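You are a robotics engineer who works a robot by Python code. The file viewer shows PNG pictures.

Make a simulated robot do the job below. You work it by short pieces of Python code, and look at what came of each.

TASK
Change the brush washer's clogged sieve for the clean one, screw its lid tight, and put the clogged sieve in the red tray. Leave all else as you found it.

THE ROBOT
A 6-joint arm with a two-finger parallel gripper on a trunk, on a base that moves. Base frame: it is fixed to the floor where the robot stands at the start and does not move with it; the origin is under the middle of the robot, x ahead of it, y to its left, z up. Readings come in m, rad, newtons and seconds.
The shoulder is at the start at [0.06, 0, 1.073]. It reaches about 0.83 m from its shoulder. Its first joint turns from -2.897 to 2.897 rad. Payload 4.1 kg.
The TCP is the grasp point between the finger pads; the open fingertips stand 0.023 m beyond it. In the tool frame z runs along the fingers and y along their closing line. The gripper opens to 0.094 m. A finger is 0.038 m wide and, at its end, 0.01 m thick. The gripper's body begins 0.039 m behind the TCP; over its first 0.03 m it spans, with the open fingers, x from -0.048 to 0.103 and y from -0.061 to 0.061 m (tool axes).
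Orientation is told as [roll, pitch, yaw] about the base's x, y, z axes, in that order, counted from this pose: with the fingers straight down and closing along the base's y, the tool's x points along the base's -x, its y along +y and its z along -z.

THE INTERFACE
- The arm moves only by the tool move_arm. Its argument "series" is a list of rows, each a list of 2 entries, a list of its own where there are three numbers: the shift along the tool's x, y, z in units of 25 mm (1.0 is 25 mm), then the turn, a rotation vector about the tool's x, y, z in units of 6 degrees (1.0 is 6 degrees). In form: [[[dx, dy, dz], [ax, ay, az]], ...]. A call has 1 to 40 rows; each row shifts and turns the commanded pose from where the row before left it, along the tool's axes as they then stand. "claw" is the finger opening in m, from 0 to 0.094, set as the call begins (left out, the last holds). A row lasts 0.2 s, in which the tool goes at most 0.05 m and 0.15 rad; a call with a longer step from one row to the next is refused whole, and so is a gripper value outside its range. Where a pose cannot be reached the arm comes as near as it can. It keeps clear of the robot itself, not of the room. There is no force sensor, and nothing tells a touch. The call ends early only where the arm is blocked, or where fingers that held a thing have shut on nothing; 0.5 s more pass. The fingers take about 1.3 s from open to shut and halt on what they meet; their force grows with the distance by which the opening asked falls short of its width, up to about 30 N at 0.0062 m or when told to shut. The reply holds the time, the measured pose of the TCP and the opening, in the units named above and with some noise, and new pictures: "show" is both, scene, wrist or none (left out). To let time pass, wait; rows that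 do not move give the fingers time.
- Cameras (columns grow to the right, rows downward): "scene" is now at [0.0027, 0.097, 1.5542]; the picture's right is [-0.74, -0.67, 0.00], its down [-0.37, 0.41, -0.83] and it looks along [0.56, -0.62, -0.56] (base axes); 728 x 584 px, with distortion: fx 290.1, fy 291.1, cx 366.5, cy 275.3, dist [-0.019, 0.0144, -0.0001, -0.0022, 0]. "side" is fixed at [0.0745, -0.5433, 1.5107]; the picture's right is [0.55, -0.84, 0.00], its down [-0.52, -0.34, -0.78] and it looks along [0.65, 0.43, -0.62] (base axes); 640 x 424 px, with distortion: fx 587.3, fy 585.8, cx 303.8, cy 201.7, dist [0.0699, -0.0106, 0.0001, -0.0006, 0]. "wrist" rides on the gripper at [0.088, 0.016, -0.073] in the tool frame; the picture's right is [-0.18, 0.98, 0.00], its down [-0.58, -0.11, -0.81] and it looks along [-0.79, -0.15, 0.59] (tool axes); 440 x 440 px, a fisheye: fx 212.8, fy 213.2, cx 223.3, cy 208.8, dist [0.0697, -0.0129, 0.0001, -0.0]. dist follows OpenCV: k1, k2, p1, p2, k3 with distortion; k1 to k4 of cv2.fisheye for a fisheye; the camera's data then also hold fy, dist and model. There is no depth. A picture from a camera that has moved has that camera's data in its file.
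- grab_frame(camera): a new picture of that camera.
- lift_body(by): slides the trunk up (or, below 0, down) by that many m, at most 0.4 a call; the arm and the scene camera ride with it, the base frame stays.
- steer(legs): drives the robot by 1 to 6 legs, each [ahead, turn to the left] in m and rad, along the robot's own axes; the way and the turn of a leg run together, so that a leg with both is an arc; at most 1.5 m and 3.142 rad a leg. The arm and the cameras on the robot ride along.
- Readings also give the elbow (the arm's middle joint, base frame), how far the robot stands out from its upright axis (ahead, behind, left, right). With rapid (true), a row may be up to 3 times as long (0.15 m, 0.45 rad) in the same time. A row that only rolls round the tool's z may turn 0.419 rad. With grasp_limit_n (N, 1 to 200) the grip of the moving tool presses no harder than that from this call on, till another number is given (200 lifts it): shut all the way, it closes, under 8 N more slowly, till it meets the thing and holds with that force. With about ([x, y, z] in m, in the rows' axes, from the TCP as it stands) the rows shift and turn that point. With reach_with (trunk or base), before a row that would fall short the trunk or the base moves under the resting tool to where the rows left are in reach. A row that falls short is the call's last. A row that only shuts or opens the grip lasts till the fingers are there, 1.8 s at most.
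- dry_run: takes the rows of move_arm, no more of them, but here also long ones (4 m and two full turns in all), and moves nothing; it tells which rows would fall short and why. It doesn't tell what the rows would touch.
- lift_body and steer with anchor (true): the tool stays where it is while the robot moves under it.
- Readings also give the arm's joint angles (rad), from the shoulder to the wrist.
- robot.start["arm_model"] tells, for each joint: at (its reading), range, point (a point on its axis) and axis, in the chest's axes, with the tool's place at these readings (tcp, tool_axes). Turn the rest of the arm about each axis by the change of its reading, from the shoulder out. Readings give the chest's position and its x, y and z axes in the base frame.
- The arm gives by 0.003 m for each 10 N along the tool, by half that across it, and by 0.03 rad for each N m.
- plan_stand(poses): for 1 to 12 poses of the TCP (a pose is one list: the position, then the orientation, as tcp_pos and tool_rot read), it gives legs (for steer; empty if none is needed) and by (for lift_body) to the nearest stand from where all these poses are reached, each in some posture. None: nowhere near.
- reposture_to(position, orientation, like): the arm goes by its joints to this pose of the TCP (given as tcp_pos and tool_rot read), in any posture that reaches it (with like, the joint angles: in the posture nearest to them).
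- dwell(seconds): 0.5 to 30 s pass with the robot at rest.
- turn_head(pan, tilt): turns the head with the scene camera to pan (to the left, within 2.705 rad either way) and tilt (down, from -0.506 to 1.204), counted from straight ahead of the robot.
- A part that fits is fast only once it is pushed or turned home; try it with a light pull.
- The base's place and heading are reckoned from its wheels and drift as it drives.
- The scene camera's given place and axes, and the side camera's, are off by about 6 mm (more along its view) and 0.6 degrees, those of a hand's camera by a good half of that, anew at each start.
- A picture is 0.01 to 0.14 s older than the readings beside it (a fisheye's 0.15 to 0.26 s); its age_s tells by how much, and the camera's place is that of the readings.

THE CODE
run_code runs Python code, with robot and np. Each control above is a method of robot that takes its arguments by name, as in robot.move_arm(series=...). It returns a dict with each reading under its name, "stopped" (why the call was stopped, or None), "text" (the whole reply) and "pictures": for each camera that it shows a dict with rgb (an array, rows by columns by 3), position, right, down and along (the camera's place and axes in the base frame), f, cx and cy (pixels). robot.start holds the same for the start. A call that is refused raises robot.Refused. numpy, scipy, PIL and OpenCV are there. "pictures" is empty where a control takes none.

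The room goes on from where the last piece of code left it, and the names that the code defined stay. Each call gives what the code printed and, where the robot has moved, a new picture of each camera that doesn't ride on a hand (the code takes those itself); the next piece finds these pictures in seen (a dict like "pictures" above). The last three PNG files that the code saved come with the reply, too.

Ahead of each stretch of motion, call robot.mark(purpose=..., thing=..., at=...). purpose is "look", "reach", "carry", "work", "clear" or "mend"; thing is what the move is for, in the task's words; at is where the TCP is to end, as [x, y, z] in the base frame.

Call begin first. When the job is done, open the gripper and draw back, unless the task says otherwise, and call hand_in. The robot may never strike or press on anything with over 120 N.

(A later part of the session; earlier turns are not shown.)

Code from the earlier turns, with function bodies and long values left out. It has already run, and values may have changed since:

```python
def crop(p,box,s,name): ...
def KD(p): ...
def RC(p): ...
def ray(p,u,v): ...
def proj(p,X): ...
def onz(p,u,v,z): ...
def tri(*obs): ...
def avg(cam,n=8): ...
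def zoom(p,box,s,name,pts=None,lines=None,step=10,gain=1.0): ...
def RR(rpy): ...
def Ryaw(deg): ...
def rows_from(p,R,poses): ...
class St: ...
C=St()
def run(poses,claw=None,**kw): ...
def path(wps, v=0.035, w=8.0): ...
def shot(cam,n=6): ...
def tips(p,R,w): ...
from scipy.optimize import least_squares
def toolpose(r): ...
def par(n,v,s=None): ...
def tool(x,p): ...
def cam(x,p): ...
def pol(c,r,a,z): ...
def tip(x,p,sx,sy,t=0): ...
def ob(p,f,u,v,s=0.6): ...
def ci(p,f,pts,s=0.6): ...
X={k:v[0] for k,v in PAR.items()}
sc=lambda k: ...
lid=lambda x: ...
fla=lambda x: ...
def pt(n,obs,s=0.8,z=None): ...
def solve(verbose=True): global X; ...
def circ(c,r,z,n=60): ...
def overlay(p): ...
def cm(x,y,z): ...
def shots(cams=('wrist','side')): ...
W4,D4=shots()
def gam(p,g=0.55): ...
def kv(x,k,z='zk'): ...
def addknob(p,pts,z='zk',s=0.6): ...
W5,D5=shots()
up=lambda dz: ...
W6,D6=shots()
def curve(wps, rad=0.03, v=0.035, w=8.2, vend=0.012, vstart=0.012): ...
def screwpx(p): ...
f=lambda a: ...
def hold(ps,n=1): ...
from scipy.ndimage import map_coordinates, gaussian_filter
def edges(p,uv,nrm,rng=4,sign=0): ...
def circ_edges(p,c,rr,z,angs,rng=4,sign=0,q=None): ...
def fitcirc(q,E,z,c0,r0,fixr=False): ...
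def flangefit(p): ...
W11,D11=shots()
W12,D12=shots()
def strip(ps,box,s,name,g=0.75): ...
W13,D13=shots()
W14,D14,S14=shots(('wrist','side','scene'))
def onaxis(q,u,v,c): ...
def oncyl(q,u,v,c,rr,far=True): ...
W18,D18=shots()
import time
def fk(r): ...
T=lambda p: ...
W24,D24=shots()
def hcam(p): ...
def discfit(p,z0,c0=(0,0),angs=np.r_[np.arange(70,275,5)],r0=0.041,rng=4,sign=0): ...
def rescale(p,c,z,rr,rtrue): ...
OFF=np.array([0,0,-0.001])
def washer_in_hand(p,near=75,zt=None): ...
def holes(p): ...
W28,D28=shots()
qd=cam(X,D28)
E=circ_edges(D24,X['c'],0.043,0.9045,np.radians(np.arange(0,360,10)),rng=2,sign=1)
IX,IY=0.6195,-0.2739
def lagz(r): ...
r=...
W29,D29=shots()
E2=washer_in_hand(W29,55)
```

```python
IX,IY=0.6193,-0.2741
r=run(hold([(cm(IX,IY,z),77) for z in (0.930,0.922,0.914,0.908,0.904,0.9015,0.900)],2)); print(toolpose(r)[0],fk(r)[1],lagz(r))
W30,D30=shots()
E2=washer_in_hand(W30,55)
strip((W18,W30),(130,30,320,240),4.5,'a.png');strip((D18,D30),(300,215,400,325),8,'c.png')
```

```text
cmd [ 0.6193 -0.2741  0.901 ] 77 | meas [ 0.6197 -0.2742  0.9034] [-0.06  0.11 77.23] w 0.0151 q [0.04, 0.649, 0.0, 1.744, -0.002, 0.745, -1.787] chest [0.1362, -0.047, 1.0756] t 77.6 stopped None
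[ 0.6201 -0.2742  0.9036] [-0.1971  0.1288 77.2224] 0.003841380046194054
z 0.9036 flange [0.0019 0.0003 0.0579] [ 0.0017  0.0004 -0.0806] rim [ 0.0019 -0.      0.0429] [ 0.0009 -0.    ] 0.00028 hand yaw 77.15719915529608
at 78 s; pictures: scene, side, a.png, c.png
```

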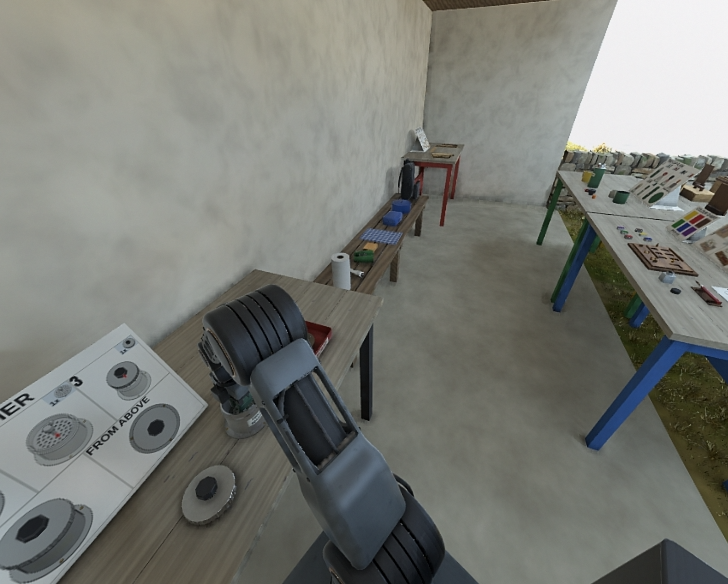

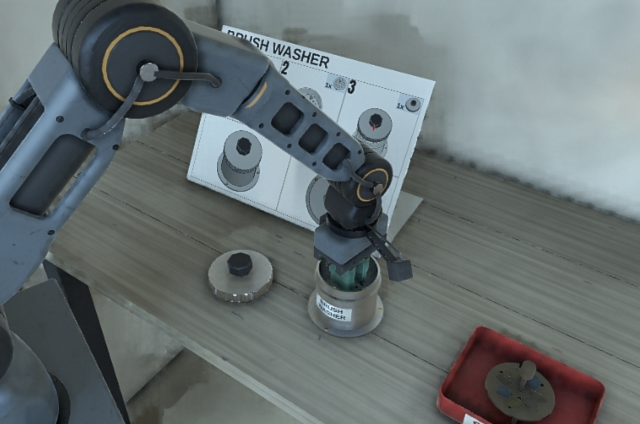

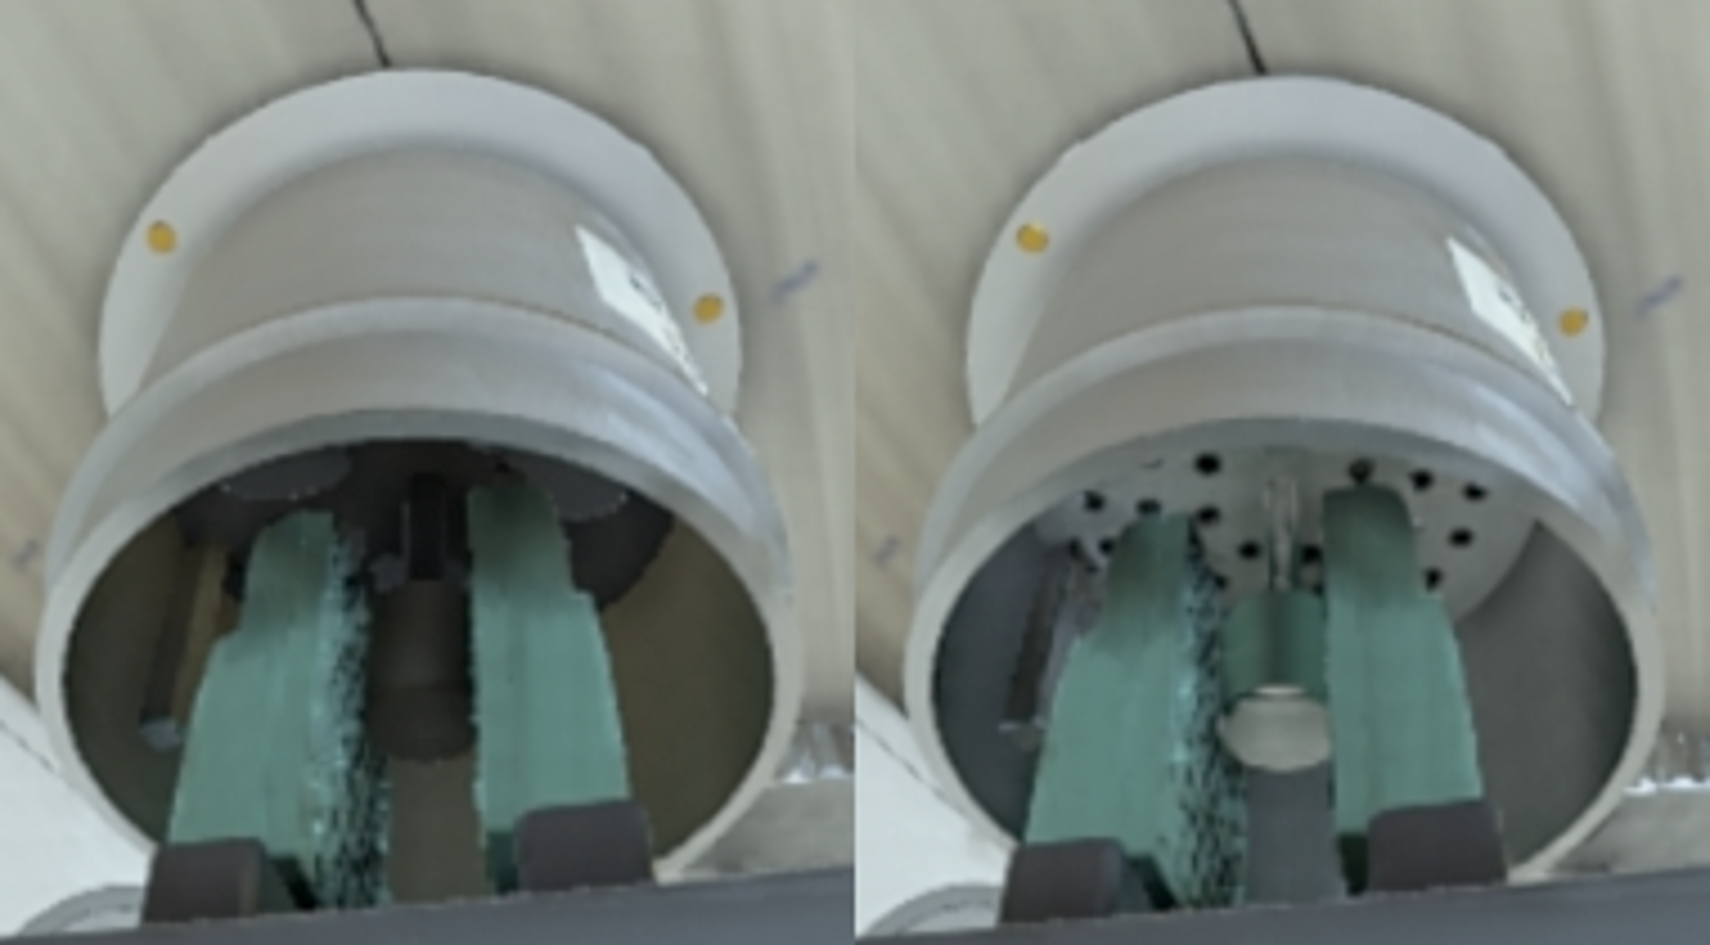

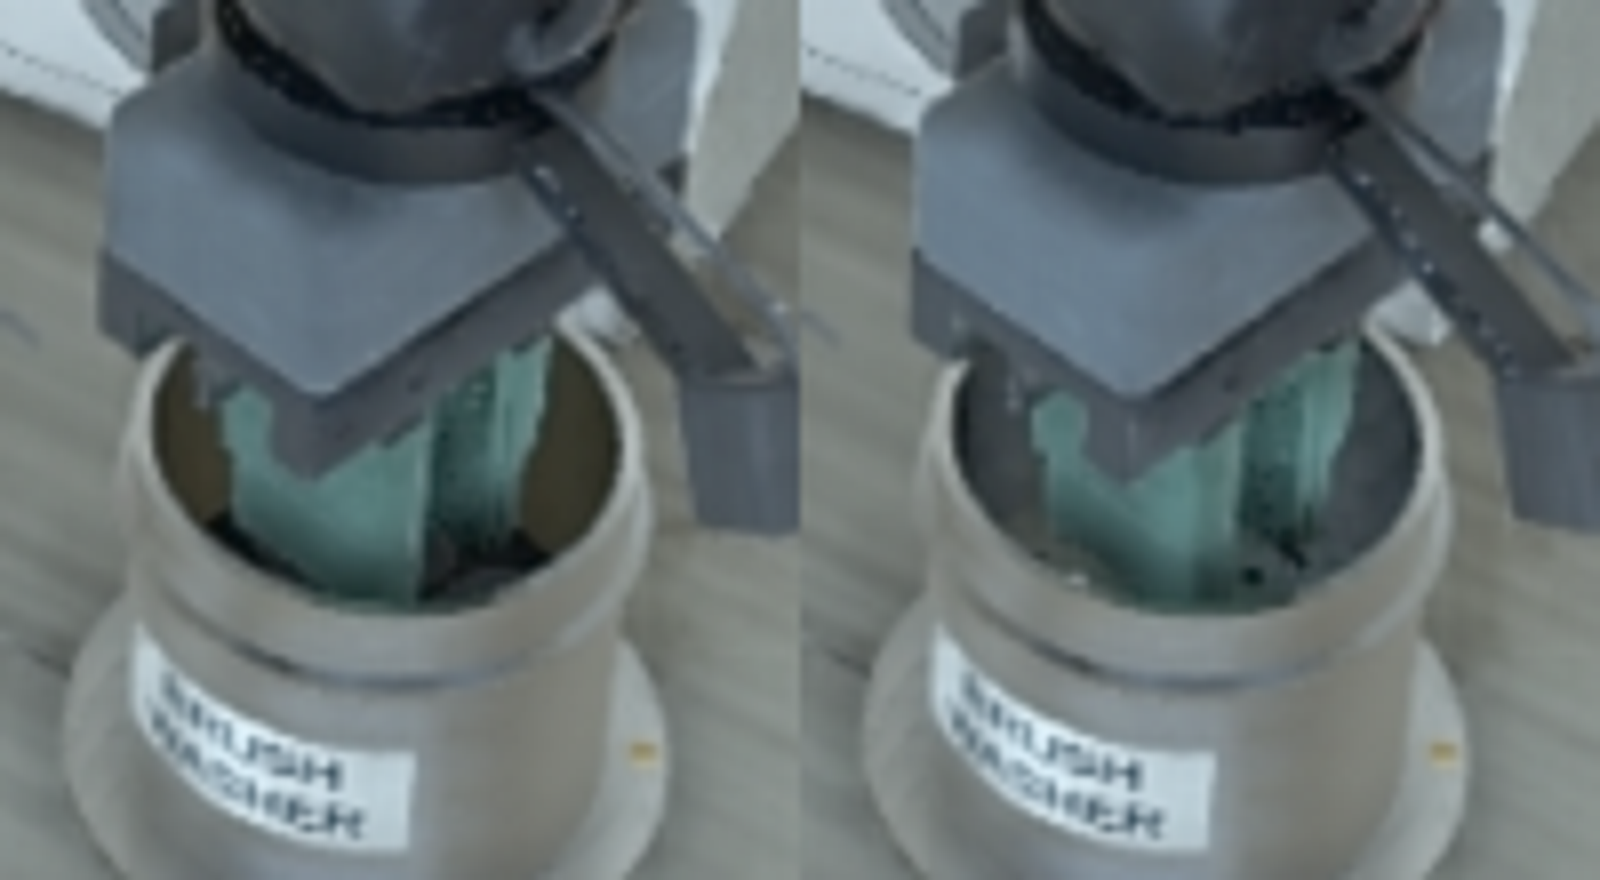

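```python
robot.mark(purpose='clear',thing="clean sieve",at=[IX,IY,0.945])
r=run([(cm(IX,IY,z),77) for z in (0.902,0.903,0.903,0.906,0.918,0.936)],claw=0.032)
W31,D31=shots()
LX2,LY2=0.580,-0.1015
robot.mark(purpose='reach',thing="brush washer's lid",at=[LX2,LY2,0.866])
ps=curve([(cm(IX,IY,0.96),77),(cm(LX2,LY2,0.955),94),(cm(LX2,LY2,0.895),94)],rad=[0.015,0.04],vstart=0.014,vend=0.005)
r=run(hold(ps,2),claw=0.06); print(toolpose(r)[0],fk(r)[1])
W32,D32,S32=shots(('wrist','side','scene'))
zoom(gam(W32,.6),(135,45,315,205),5.5,'a.png')
strip((D14,D32),(308,238,388,308),10,'c.png',0.6)
```

```text
cmd [ 0.6193 -0.2741  0.937 ] 77 | meas [ 0.6182 -0.2707  0.9349] [-0.06  0.11 77.23] w 0.0323 q [0.038, 0.579, 0.0, 1.745, -0.002, 0.815, -1.785] chest [0.1365, -0.047, 1.0756] t 79.3 stopped None
cmd [ 0.58   -0.1015  0.896 ] 94.0 | meas [ 0.5793 -0.1     0.8959] [-0.11  0.06 93.97] w 0.06 q [-0.325, 0.48, 0.0, 2.091, -0.002, 0.569, -1.714] chest [0.1363, -0.0469, 1.0756] t 82.1 stopped None
[ 0.5795 -0.1012  0.895 ] [-0.0815  0.0843 93.9734]
at 82 s; pictures: scene, side, a.png, c.png
```

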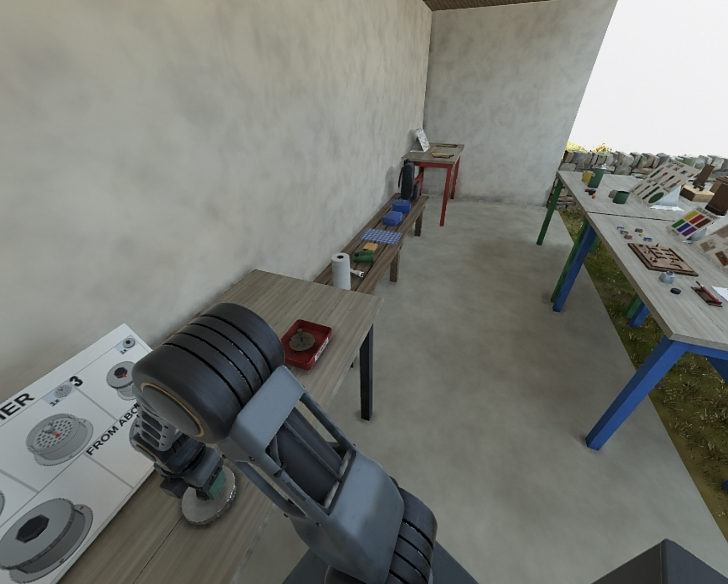

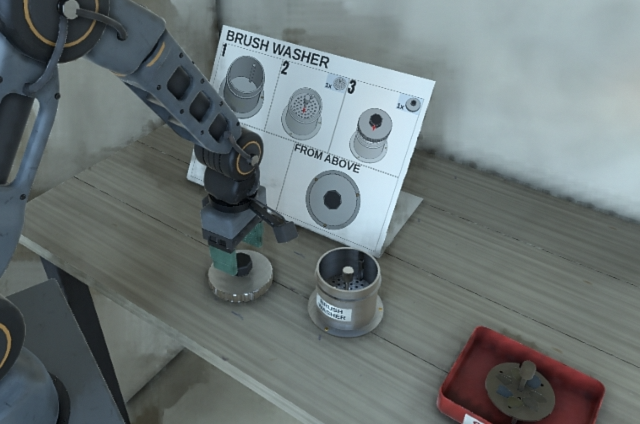

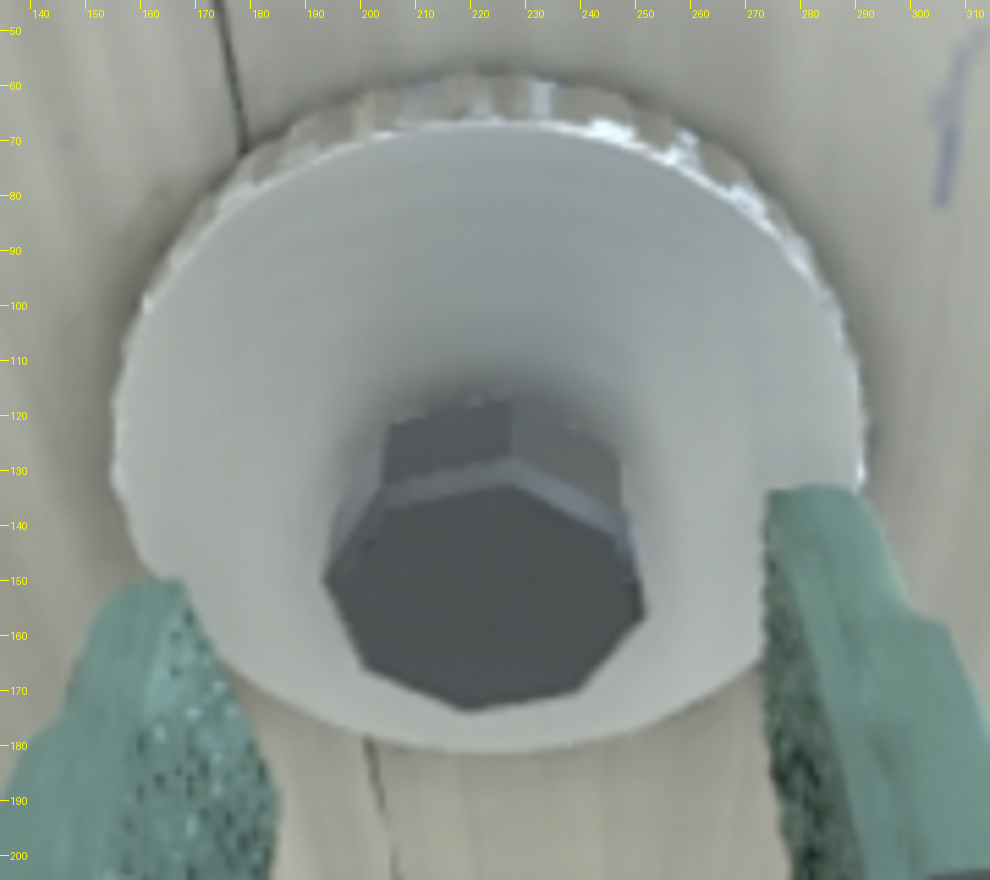

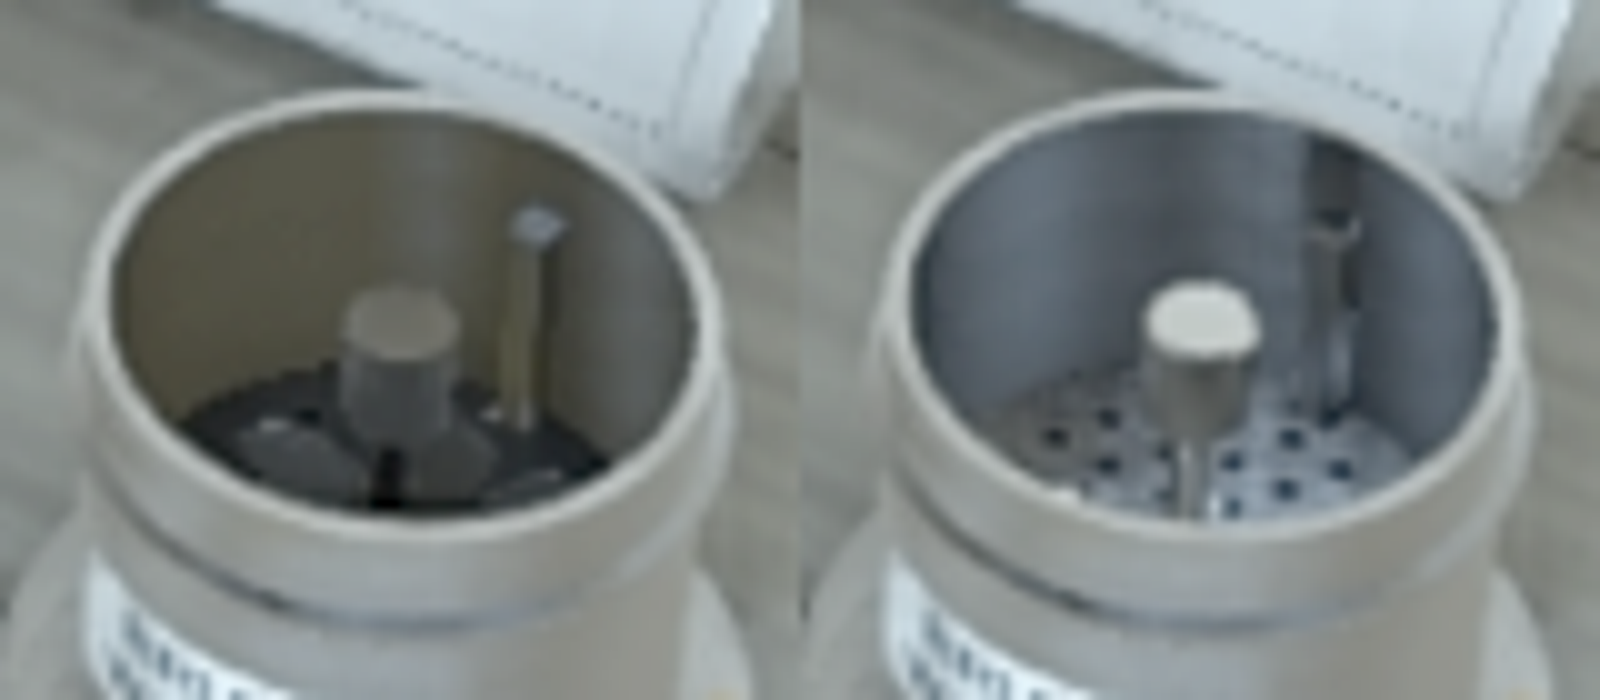

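```python
def lidfit(p,top,mid,bot,rim,z0,a0=22.5):
    q=hcam(p); zl=X['zl'][0]
    def model(a,z): return np.array([pol(a[:2],X['rk2' if z=='zk' else 'rk'][0],a[3]+np.radians(k),a[2]+X[z][0]-zl) for k in range(0,360,45)])
    def f(a):
        o=[]
        for z,pts in (('zk',top),('zk2',mid),('zkb',bot)):
            uv=proj(q,model(a,z))
            for t in pts: o+=list(uv[np.linalg.norm(uv-t,axis=1).argmin()]-t)
        for u,v in rim: o.append((np.linalg.norm(onz(q,u,v,a[2])[:2]-a[:2])-X['rl'][0])*1300)
        o.append((a[2]-z0)/0.002)
        return np.array(o)
    s=least_squares(f,[0,0,z0,np.radians(a0)],x_scale=[.001,.001,.001,.01]); print(s.x[:3],'angle',np.degrees(s.x[3])-22.5,'rms',s.fun.std().round(2)); return s.x
a=lidfit(W32,[(204.7,136.7),(227,132.2),(246,142.3)],[(192.8,149.7),(200.5,166.2),(220,174),(239.7,170.3),(252,156)],[(205.3,121.3),(227.3,116.5),(247,126.5)],[(223,181.2),(190,174.3),(260,173),(223,66.3),(155.3,125),(291.3,125)],-0.055)
```

```text
[ 0.0003 -0.0009 -0.0564] angle 4.292042660141675 rms 0.35
at 82 s; pictures: none, as the robot has not moved
```

```python
LX2,LY2=0.5808,-0.1013
r=run(hold(curve([(cm(LX2,LY2,0.865),98)],v=0.02,vstart=0.007,vend=0.004))); print(toolpose(r)[0],fk(r)[1])
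r=run([(C.p,98)],claw=0.0); print(toolpose(r)[0],fk(r)[1])
W33,=shots(('wrist',))
WX,WY=0.6195,-0.2732
if 0.035<r['gripper_width']<0.041:
    robot.mark(purpose='carry',thing="brush washer's lid",at=[WX,WY,0.938])
    ps=curve([(cm(LX2,LY2,0.975),105),(cm(WX,WY,0.988),143),(cm(WX,WY,0.957),143)],rad=[0.045,0.02],vstart=0.008,vend=0.004)
    r=run(hold(ps,2)); print(toolpose(r)[0],fk(r)[1]); print(r['text'])
W34,D34=shots()
for p in (W6,W12,W13,W34): print(flangefit(p))
strip((W6,W33,W34),(130,20,320,230),3.2,'a.png');strip((D13,D34),(300,225,400,325),8,'c.png')
```

```text
cmd [ 0.5808 -0.1013  0.866 ] 98.0 | meas [ 0.5811 -0.0993  0.8642] [ 0.    0.   97.98] w 0.06 q [-0.326, 0.567, 0.0, 2.075, -0.003, 0.499, -1.784] chest [0.1365, -0.0469, 1.0756] t 83.6 stopped None
[ 0.5821 -0.1011  0.8643] [-0.0098  0.0953 98.096 ]
cmd [ 0.5808 -0.1013  0.866 ] 98 | meas [ 0.5812 -0.0991  0.8643] [ 0.06  0.   97.98] w 0.0387 q [-0.326, 0.567, 0.0, 2.073, -0.003, 0.503, -1.782] chest [0.1364, -0.0469, 1.0756] t 85.1 stopped None
[ 0.5822 -0.1011  0.8647] [ 0.0996  0.073  97.9813]
cmd [ 0.6195 -0.2732  0.958 ] 143.0 | meas [ 0.6184 -0.2716  0.9571] [ -0.06   0.   143.12] w 0.0387 q [0.038, 0.545, 0.0, 1.73, -0.002, 0.867, -2.936] chest [0.1364, -0.047, 1.0756] t 88.6 stopped None
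[ 0.6197 -0.2728  0.9565] [  0.0989  -0.0009 143.1672]
t: 88.6
tcp_pos: [0.6184, -0.2716, 0.9571]
tool_rot: [-0.001, 0.0, 2.498]
gripper_width: 0.0387
joint angles: [0.038, 0.545, 0.0, 1.73, -0.002, 0.867, -2.936]
elbow: [0.3647, -0.1518, 1.3207]
joints allow a turn about the tool's z of: [5.934, 0.0]
trunk travel left (down, up): [-0.503, 0.087]
robot x, y, heading: [0.134, -0.0458, -0.399]
stands out: [0.643, 0.255, 0.268, 0.268]
chest position: [0.1364, -0.047, 1.0756]
chest axes: [[0.9209, -0.3899, 0.0], [0.3899, 0.9209, -0.0001], [0.0, 0.0, 1.0]]
head pan, tilt: [-0.834, 0.592]
(array([ 0.6192, -0.2702,  0.0579]), array([-0.0006,  0.0003]), np.float64(0.00014))
(array([ 0.6201, -0.2694,  0.0577]), array([ 0., -0.]), np.float64(0.0001))
(array([ 0.6197, -0.2688,  0.0579]), array([-0.0005, -0.0002]), np.float64(0.00017))
(array([ 0.6186, -0.2727,  0.0579]), array([-0.0008, -0.0002]), np.float64(0.00014))
at 89 s; pictures: scene, side, a.png, c.png
```

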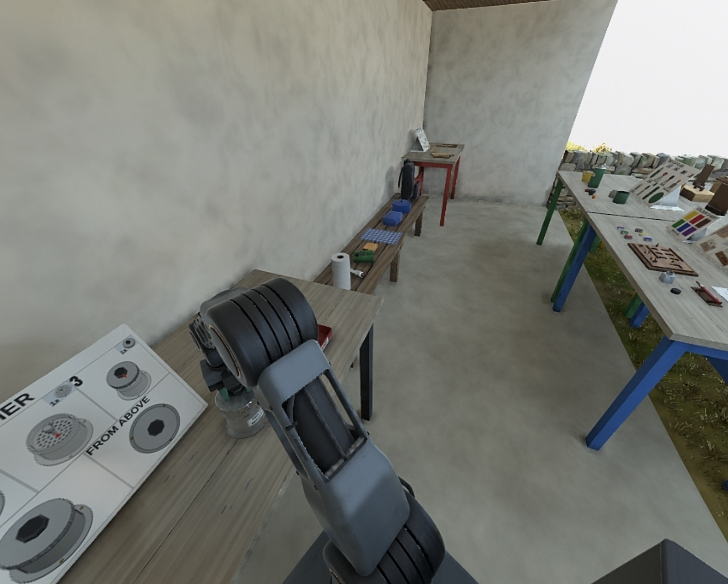

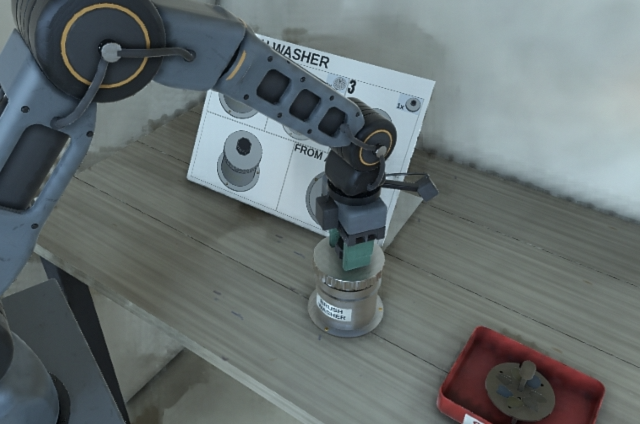

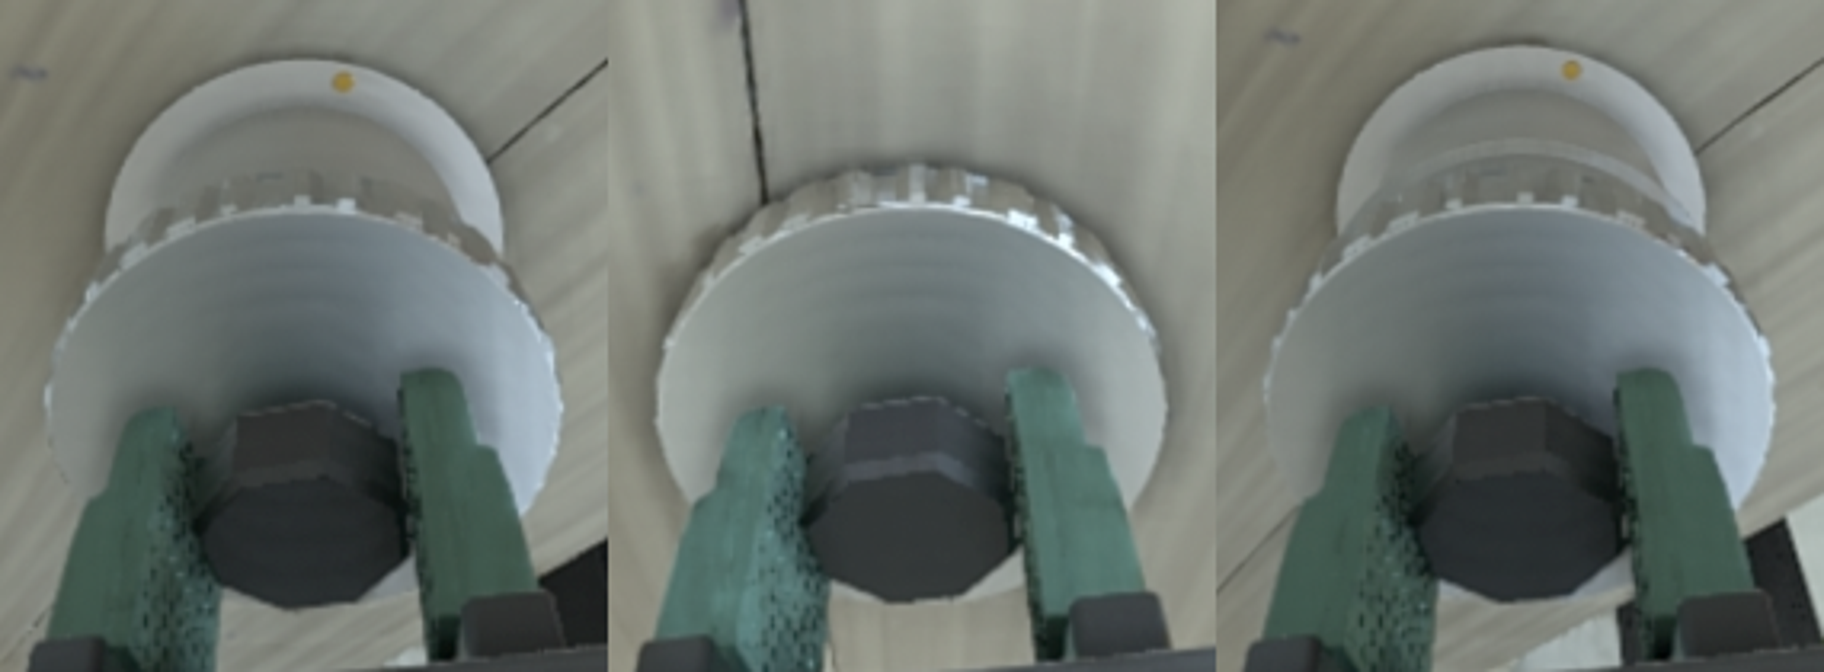

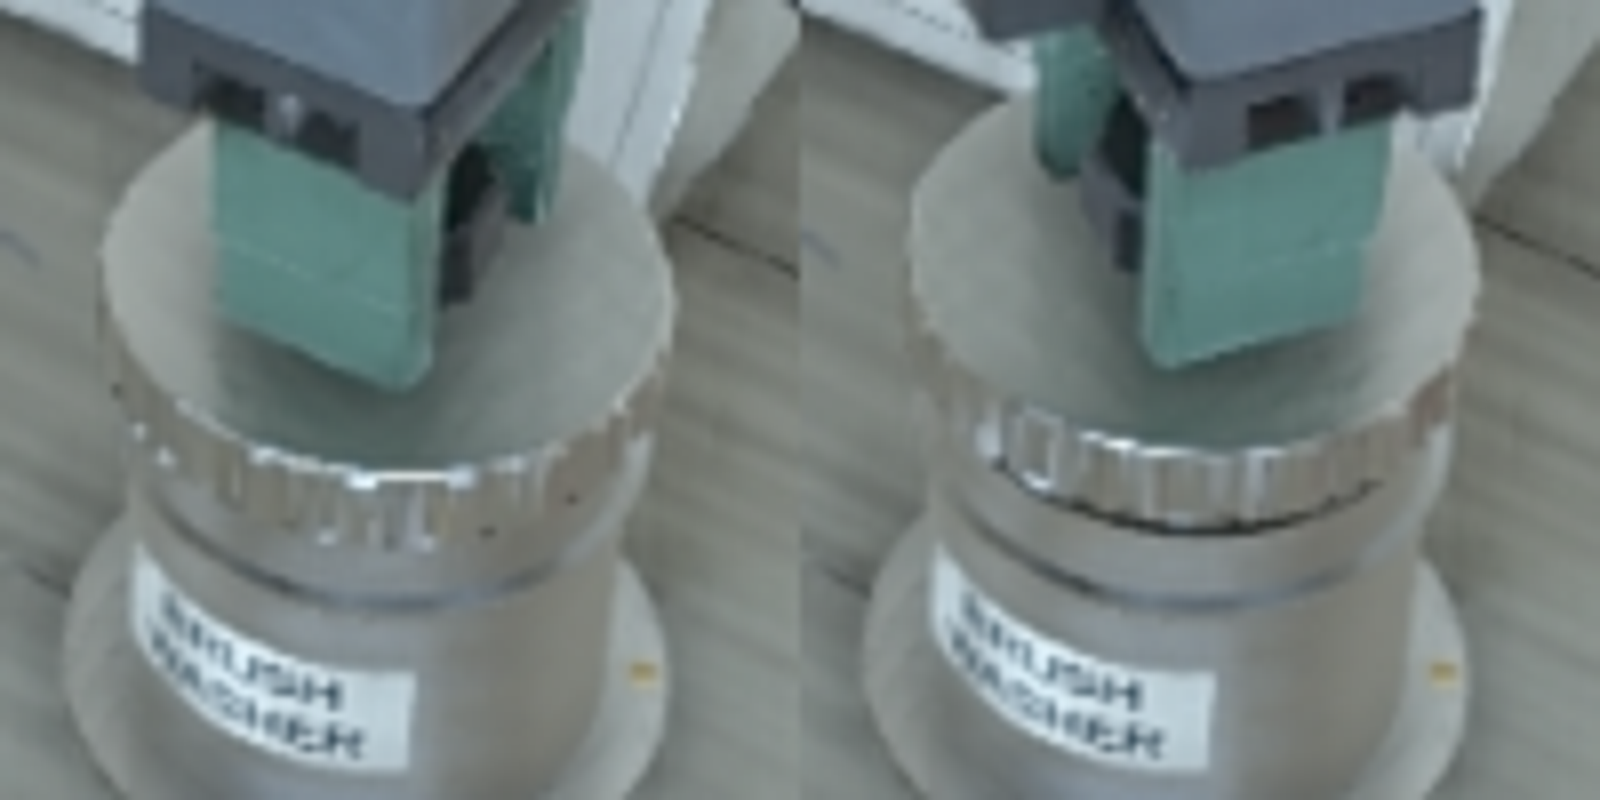

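```python
WX,WY=0.6190,-0.2732
r=run([(cm(WX,WY,z),143) for z in (0.955,0.952,0.949,0.946,0.944)]); print(toolpose(r)[0],fk(r)[1],lagz(r))
if lagz(r)<0.002:
    r=run(hold([(cm(WX,WY,z),143) for z in (0.941,0.9385,0.937,0.9358)])); print(toolpose(r)[0],fk(r)[1],lagz(r))
W35,D35=shots(); print(flangefit(W35))
strip((W6,W34,W35),(130,20,320,230),3.2,'a.png');strip((D11,D35),(300,225,400,325),8,'c.png')
```

```text
cmd [ 0.619  -0.2732  0.945 ] 143 | meas [ 0.6176 -0.2717  0.9428] [ -0.06   0.   143.12] w 0.0387 q [0.038, 0.567, 0.0, 1.74, -0.002, 0.836, -2.936] chest [0.1364, -0.047, 1.0756] t 90.0 stopped None
[ 0.6188 -0.2724  0.9433] [  0.1069  -0.0605 143.17  ] -0.0005873555680139253
cmd [ 0.619  -0.2732  0.9368] 143 | meas [ 0.6182 -0.273   0.9392] [ -0.06   0.   143.12] w 0.0387 q [0.038, 0.578, 0.0, 1.737, -0.002, 0.827, -2.936] chest [0.136, -0.0468, 1.0757] t 91.1 stopped None
[ 0.6196 -0.2728  0.9393] [  0.0878   0.0214 143.1686] 0.0037789750089191054
(array([ 0.6188, -0.2725,  0.0577]), array([-0.0005,  0.0001]), np.float64(0.00012))
at 91 s; pictures: scene, side, a.png, c.png
```

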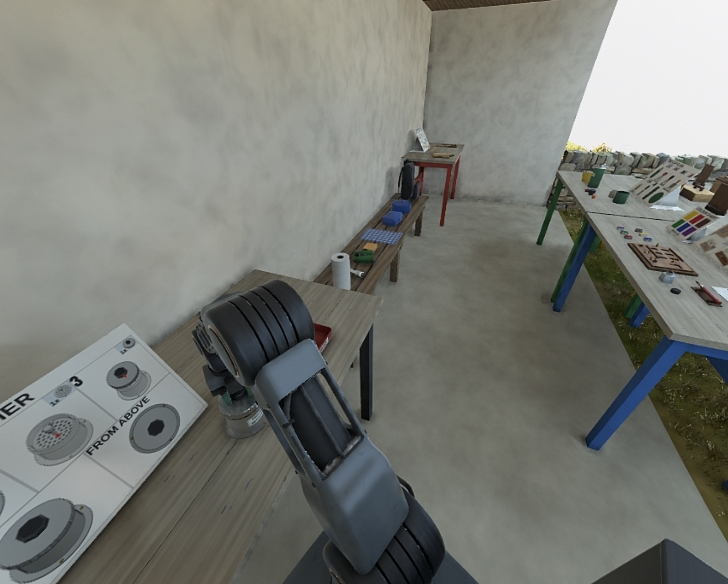

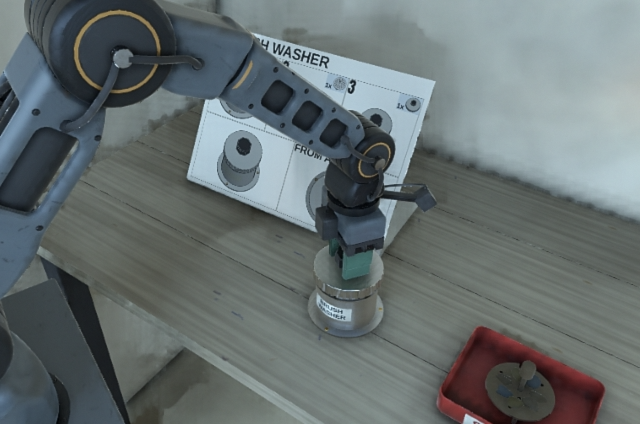

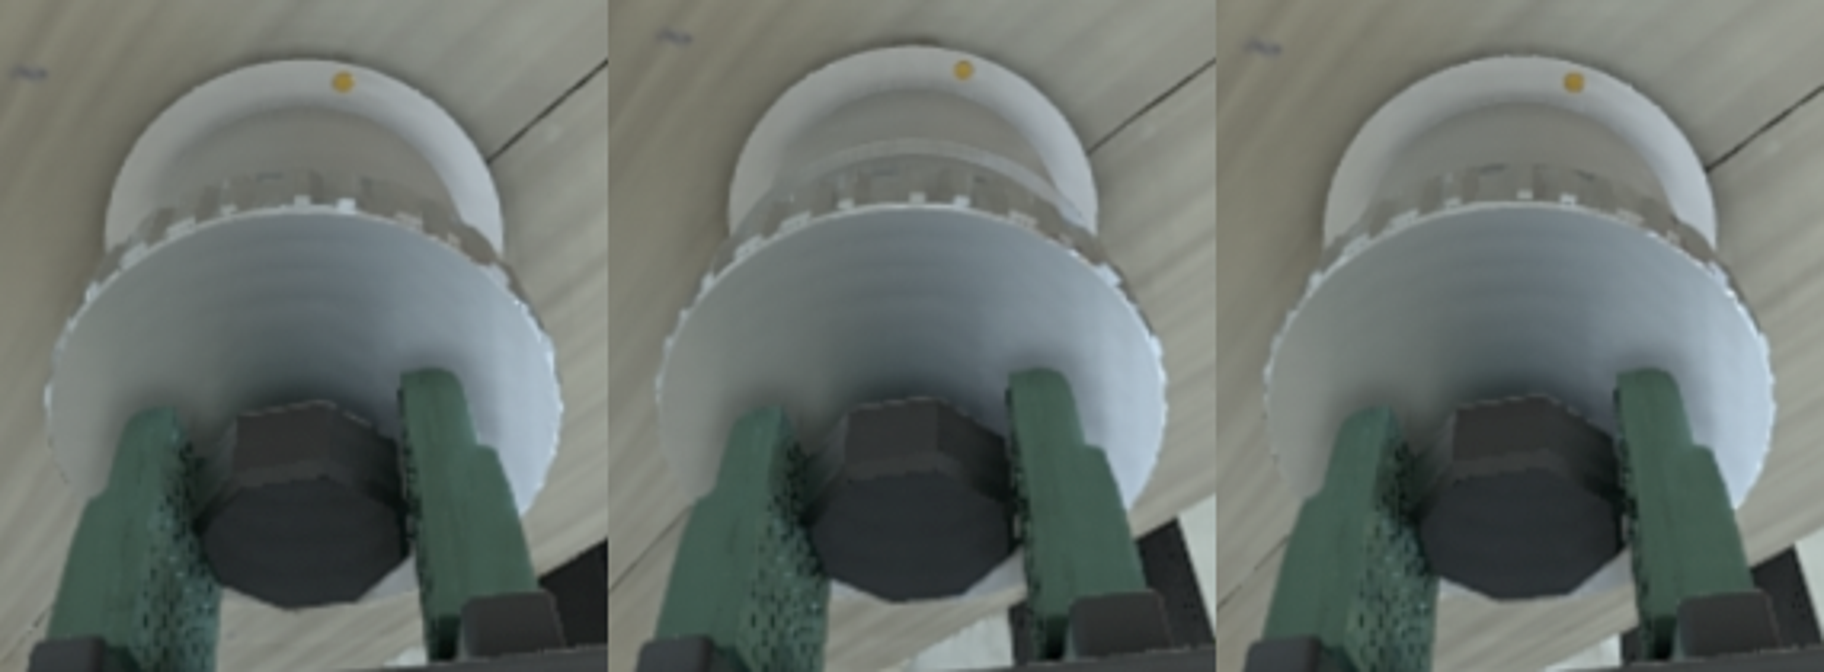

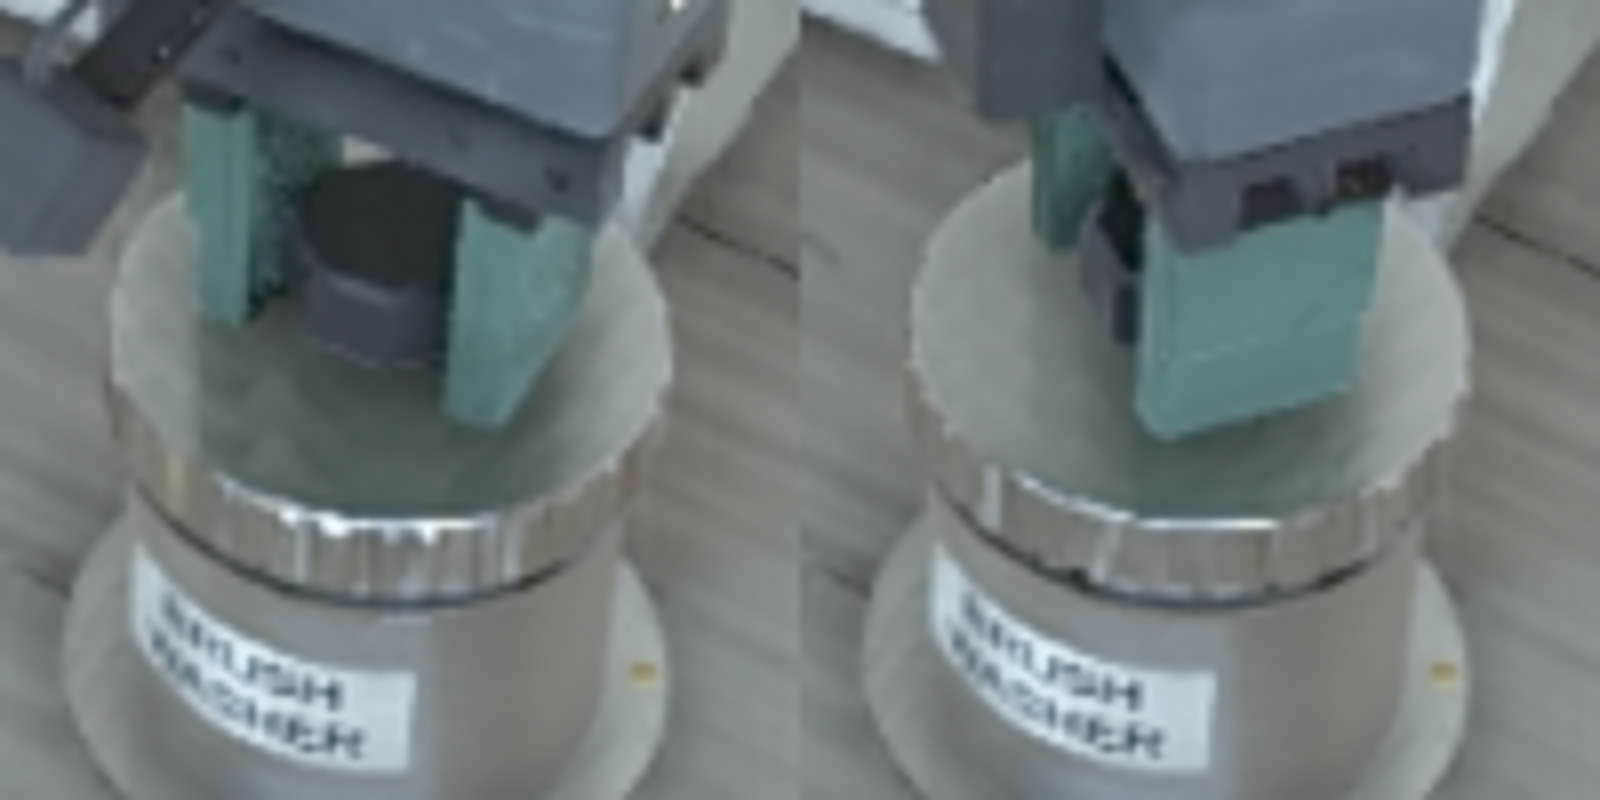

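```python
robot.mark(purpose='work',thing="brush washer's lid",at=[WX,WY,0.934])
ys=143-np.cumsum([4,7,10,12]+[15]*19+[8,4]); print(ys[-1])
r=run([(C.p,float(y)) for y in ys]); print(toolpose(r)[0],fk(r)[1],lagz(r))
W36,D36=shots(); print(flangefit(W36))
strip((W35,W36),(130,20,320,230),4,'a.png');strip((D35,D36,D4),(300,235,400,325),6,'c.png')
```

```text
-187
cmd [ 0.619  -0.2732  0.9368] -187.0 | meas [ 0.6188 -0.2721  0.9352] [ -0.06  -0.11 173.15] w 0.0387 q [0.038, 0.581, 0.0, 1.738, -0.002, 0.824, 2.82] chest [0.1365, -0.0472, 1.0756] t 96.4 stopped None
[ 0.6198 -0.273   0.9371] [  0.0482  -0.1103 173.3766] 0.0007216070072266767
(array([ 0.6188, -0.273 ,  0.0579]), array([-0.0005, -0.0001]), np.float64(0.00014))
at 96 s; pictures: scene, side, a.png, c.png
```

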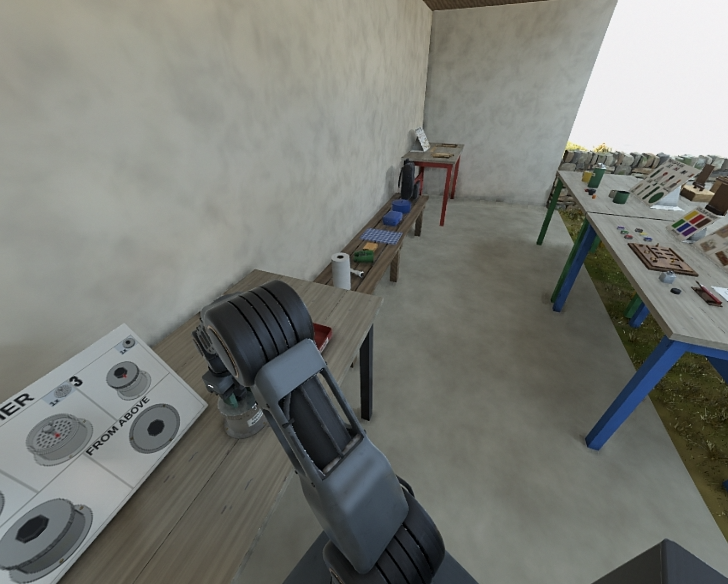

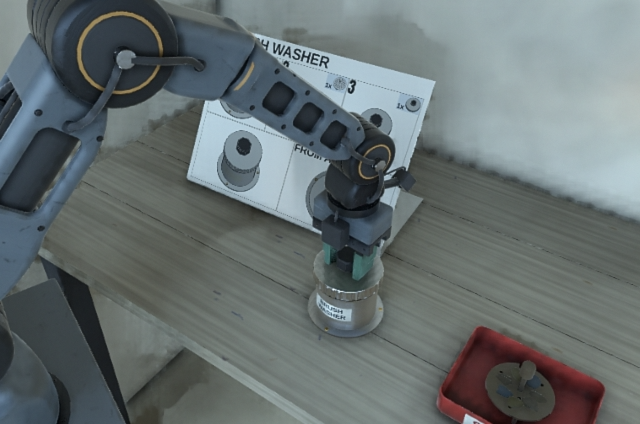

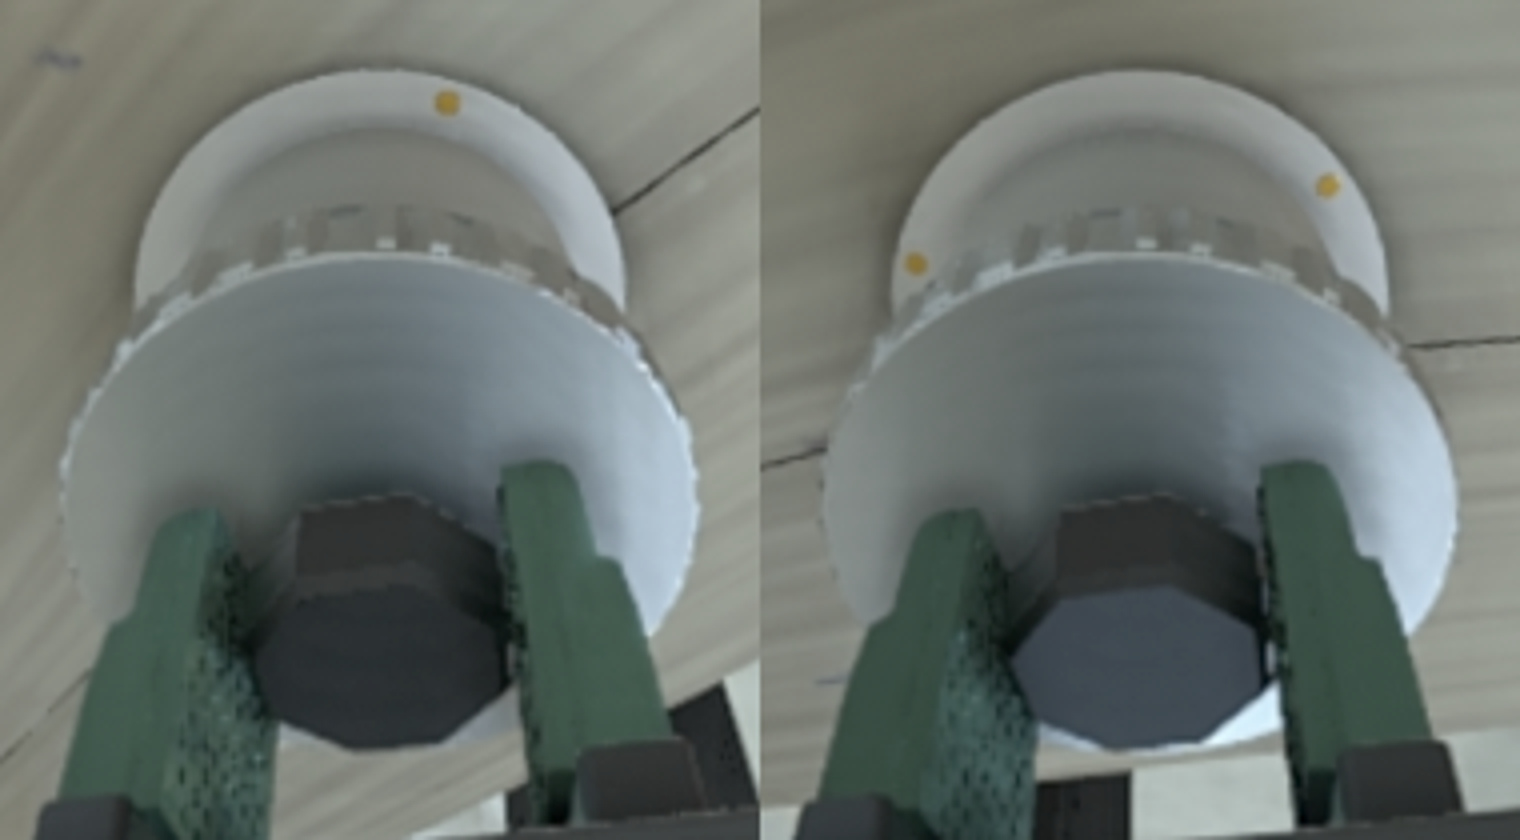

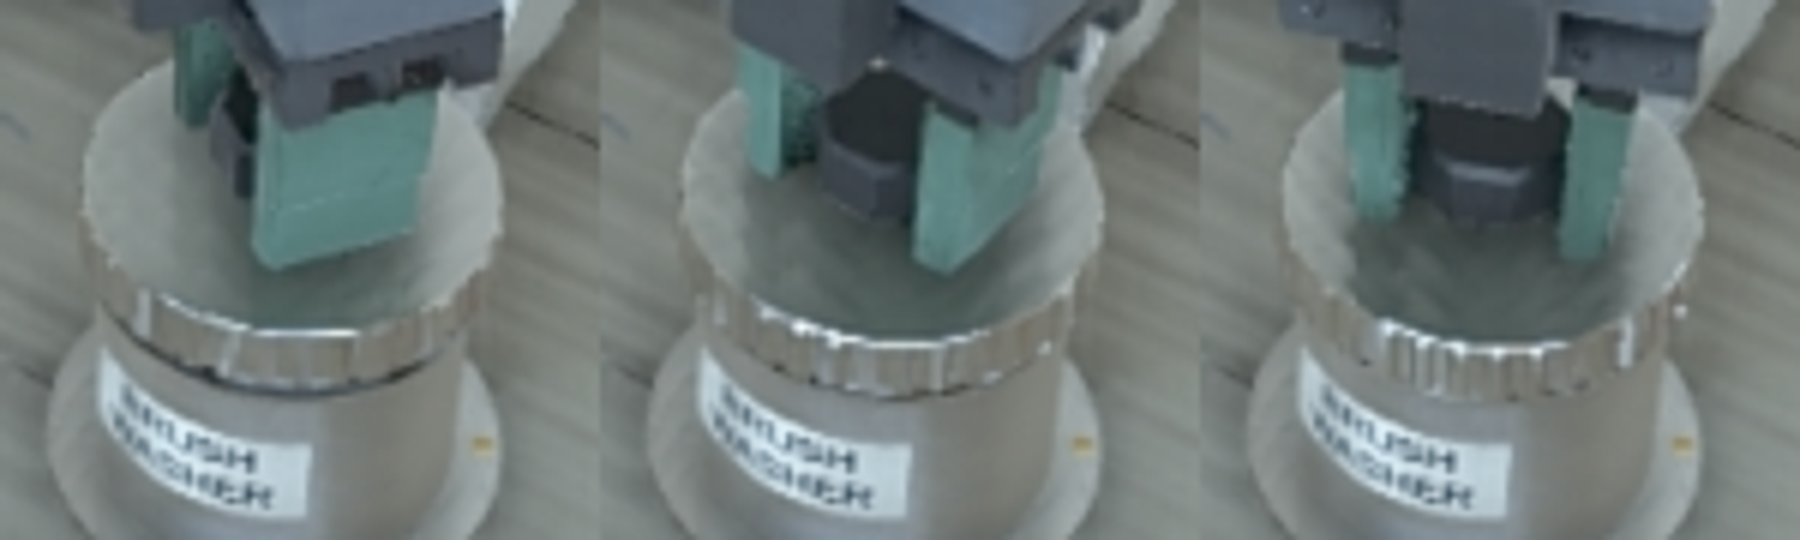

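```python
r=run([(cm(WX,WY,0.9358),-187)]*3,claw=0.055)
r=run([(C.p,-187+22.5*k) for k in range(1,15)])
r=run([(C.p,C.yaw)],claw=0.0); print(toolpose(r)[0],fk(r)[1],lagz(r))
W37,D37=shots(); print(flangefit(W37))
def ring(p):
    q=hcam(p); an=np.radians(np.arange(120,240,0.25)); g=p['rgb'].astype(float).mean(2); o=[]
    for rr,z in ((0.0505,-0.0275),(0.0505,-0.0285),(0.0505,-0.035),(0.0505,-0.043)):
        uv=proj(q,[pol((0,0),rr,a,z) for a in an]); s=map_coordinates(g,[uv[:,1],uv[:,0]],order=1); s=s-gaussian_filter(s,24); o.append(s/s.std())
    return np.array(o)
def slip(a,b):
    A,B=ring(a),ring(b); n=A.shape[1]; sc_=[(A[:,max(0,-k):n-max(0,k)]*B[:,max(0,k):n-max(0,-k)]).mean() for k in range(-140,141)]
    k=int(np.argmax(sc_)); return (k-140)*0.25,round(sc_[k],2)
print('ref',slip(W35,W36),slip(W4,W5))
def yawlag(r): return (fk(r)[1][2]-C.yaw+180)%360-180
r=run([(cm(WX,WY,0.9345),122)]+[(cm(WX,WY,0.9345),float(y)) for y in (110,95,80,65,50,35,20,8,-2)]); print(lagz(r),yawlag(r))
W38,D38=shots(); s=slip(W37,W38); print(s); prev=W38
while abs(s[0])<1.5 and yawlag(r)<0.9 and r['stopped'] is None and C.yaw>-150:
    r=run(path([(C.p-[0,0,0.0003],C.yaw-32)],w=8)); W38,D38=shots(); s=slip(prev,W38); prev=W38
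    print('total',330+128-C.yaw,lagz(r),yawlag(r),s)
strip((W37,W38),(130,20,320,230),4,'a.png');strip((D37,D38,D4),(300,235,400,325),6,'c.png')
```

```text
cmd [ 0.619  -0.2732  0.9368] -187 | meas [ 0.6195 -0.2726  0.9352] [ -0.06  -0.11 173.15] w 0.0545 q [0.04, 0.585, 0.0, 1.738, -0.002, 0.822, 2.822] chest [0.1364, -0.047, 1.0756] t 97.8 stopped None
cmd [ 0.619  -0.2732  0.9368] 128.0 | meas [ 0.6189 -0.2714  0.9364] [  0.23   0.11 128.34] w 0.0545 q [0.035, 0.579, 0.0, 1.742, -0.003, 0.819, -2.676] chest [0.1365, -0.047, 1.0756] t 101.2 stopped None
cmd [ 0.619  -0.2732  0.9368] 128.0 | meas [ 0.6184 -0.2714  0.9362] [  0.11   0.   128.06] w 0.0389 q [0.037, 0.581, 0.0, 1.742, -0.003, 0.82, -2.669] chest [0.1361, -0.0471, 1.0756] t 102.1 stopped None
[ 0.6188 -0.2724  0.9363] [  0.1414  -0.0052 127.9496] 0.0007867158146741549
(array([ 0.6188, -0.2727,  0.0577]), array([ 0.0002, -0.0006]), np.float64(0.00012))
ref (0.0, np.float64(0.81)) (-0.25, np.float64(0.45))
cmd [ 0.619  -0.2732  0.9355] -2.0 | meas [ 0.621  -0.2733  0.9344] [ 0.06 -0.17 -2.18] w 0.0389 q [0.04, 0.586, 0.0, 1.737, 0.003, 0.819, -0.403] chest [0.1366, -0.0471, 1.0756] t 104.5 stopped None
0.0005755827952859116 -0.27650520025713377
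(0.25, np.float64(0.45))
cmd [ 0.619  -0.2732  0.9352] -34.0 | meas [ 0.6211 -0.2728  0.935 ] [  0.06  -0.11 -34.09] w 0.0389 q [0.04, 0.586, 0.0, 1.738, 0.002, 0.813, 0.15] chest [0.1365, -0.0471, 1.0756] t 105.6 stopped None
total 492.0 0.001040083001667469 0.07755017295346534 (0.0, np.float64(0.63))
cmd [ 0.619  -0.2732  0.9349] -66.0 | meas [ 0.6206 -0.2731  0.9347] [  0.23  -0.34 -65.83] w 0.0389 q [0.04, 0.585, 0.0, 1.742, -0.003, 0.81, 0.714] chest [0.1364, -0.0474, 1.0756] t 106.7 stopped None
total 524.0 0.0008833022315859473 -0.04569104347325492 (0.0, np.float64(0.57))
cmd [ 0.619  -0.2732  0.9346] -98.0 | meas [ 0.6192 -0.2719  0.9337] [  0.11  -0.29 -97.12] w 0.0383 q [0.038, 0.585, 0.0, 1.742, -0.003, 0.812, 1.262] chest [0.1363, -0.0469, 1.0756] t 107.8 stopped None
total 556.0 0.0007673578127092018 0.7249437718824652 (-11.0, np.float64(0.27))
at 108 s; pictures: scene, side, a.png, c.png
```

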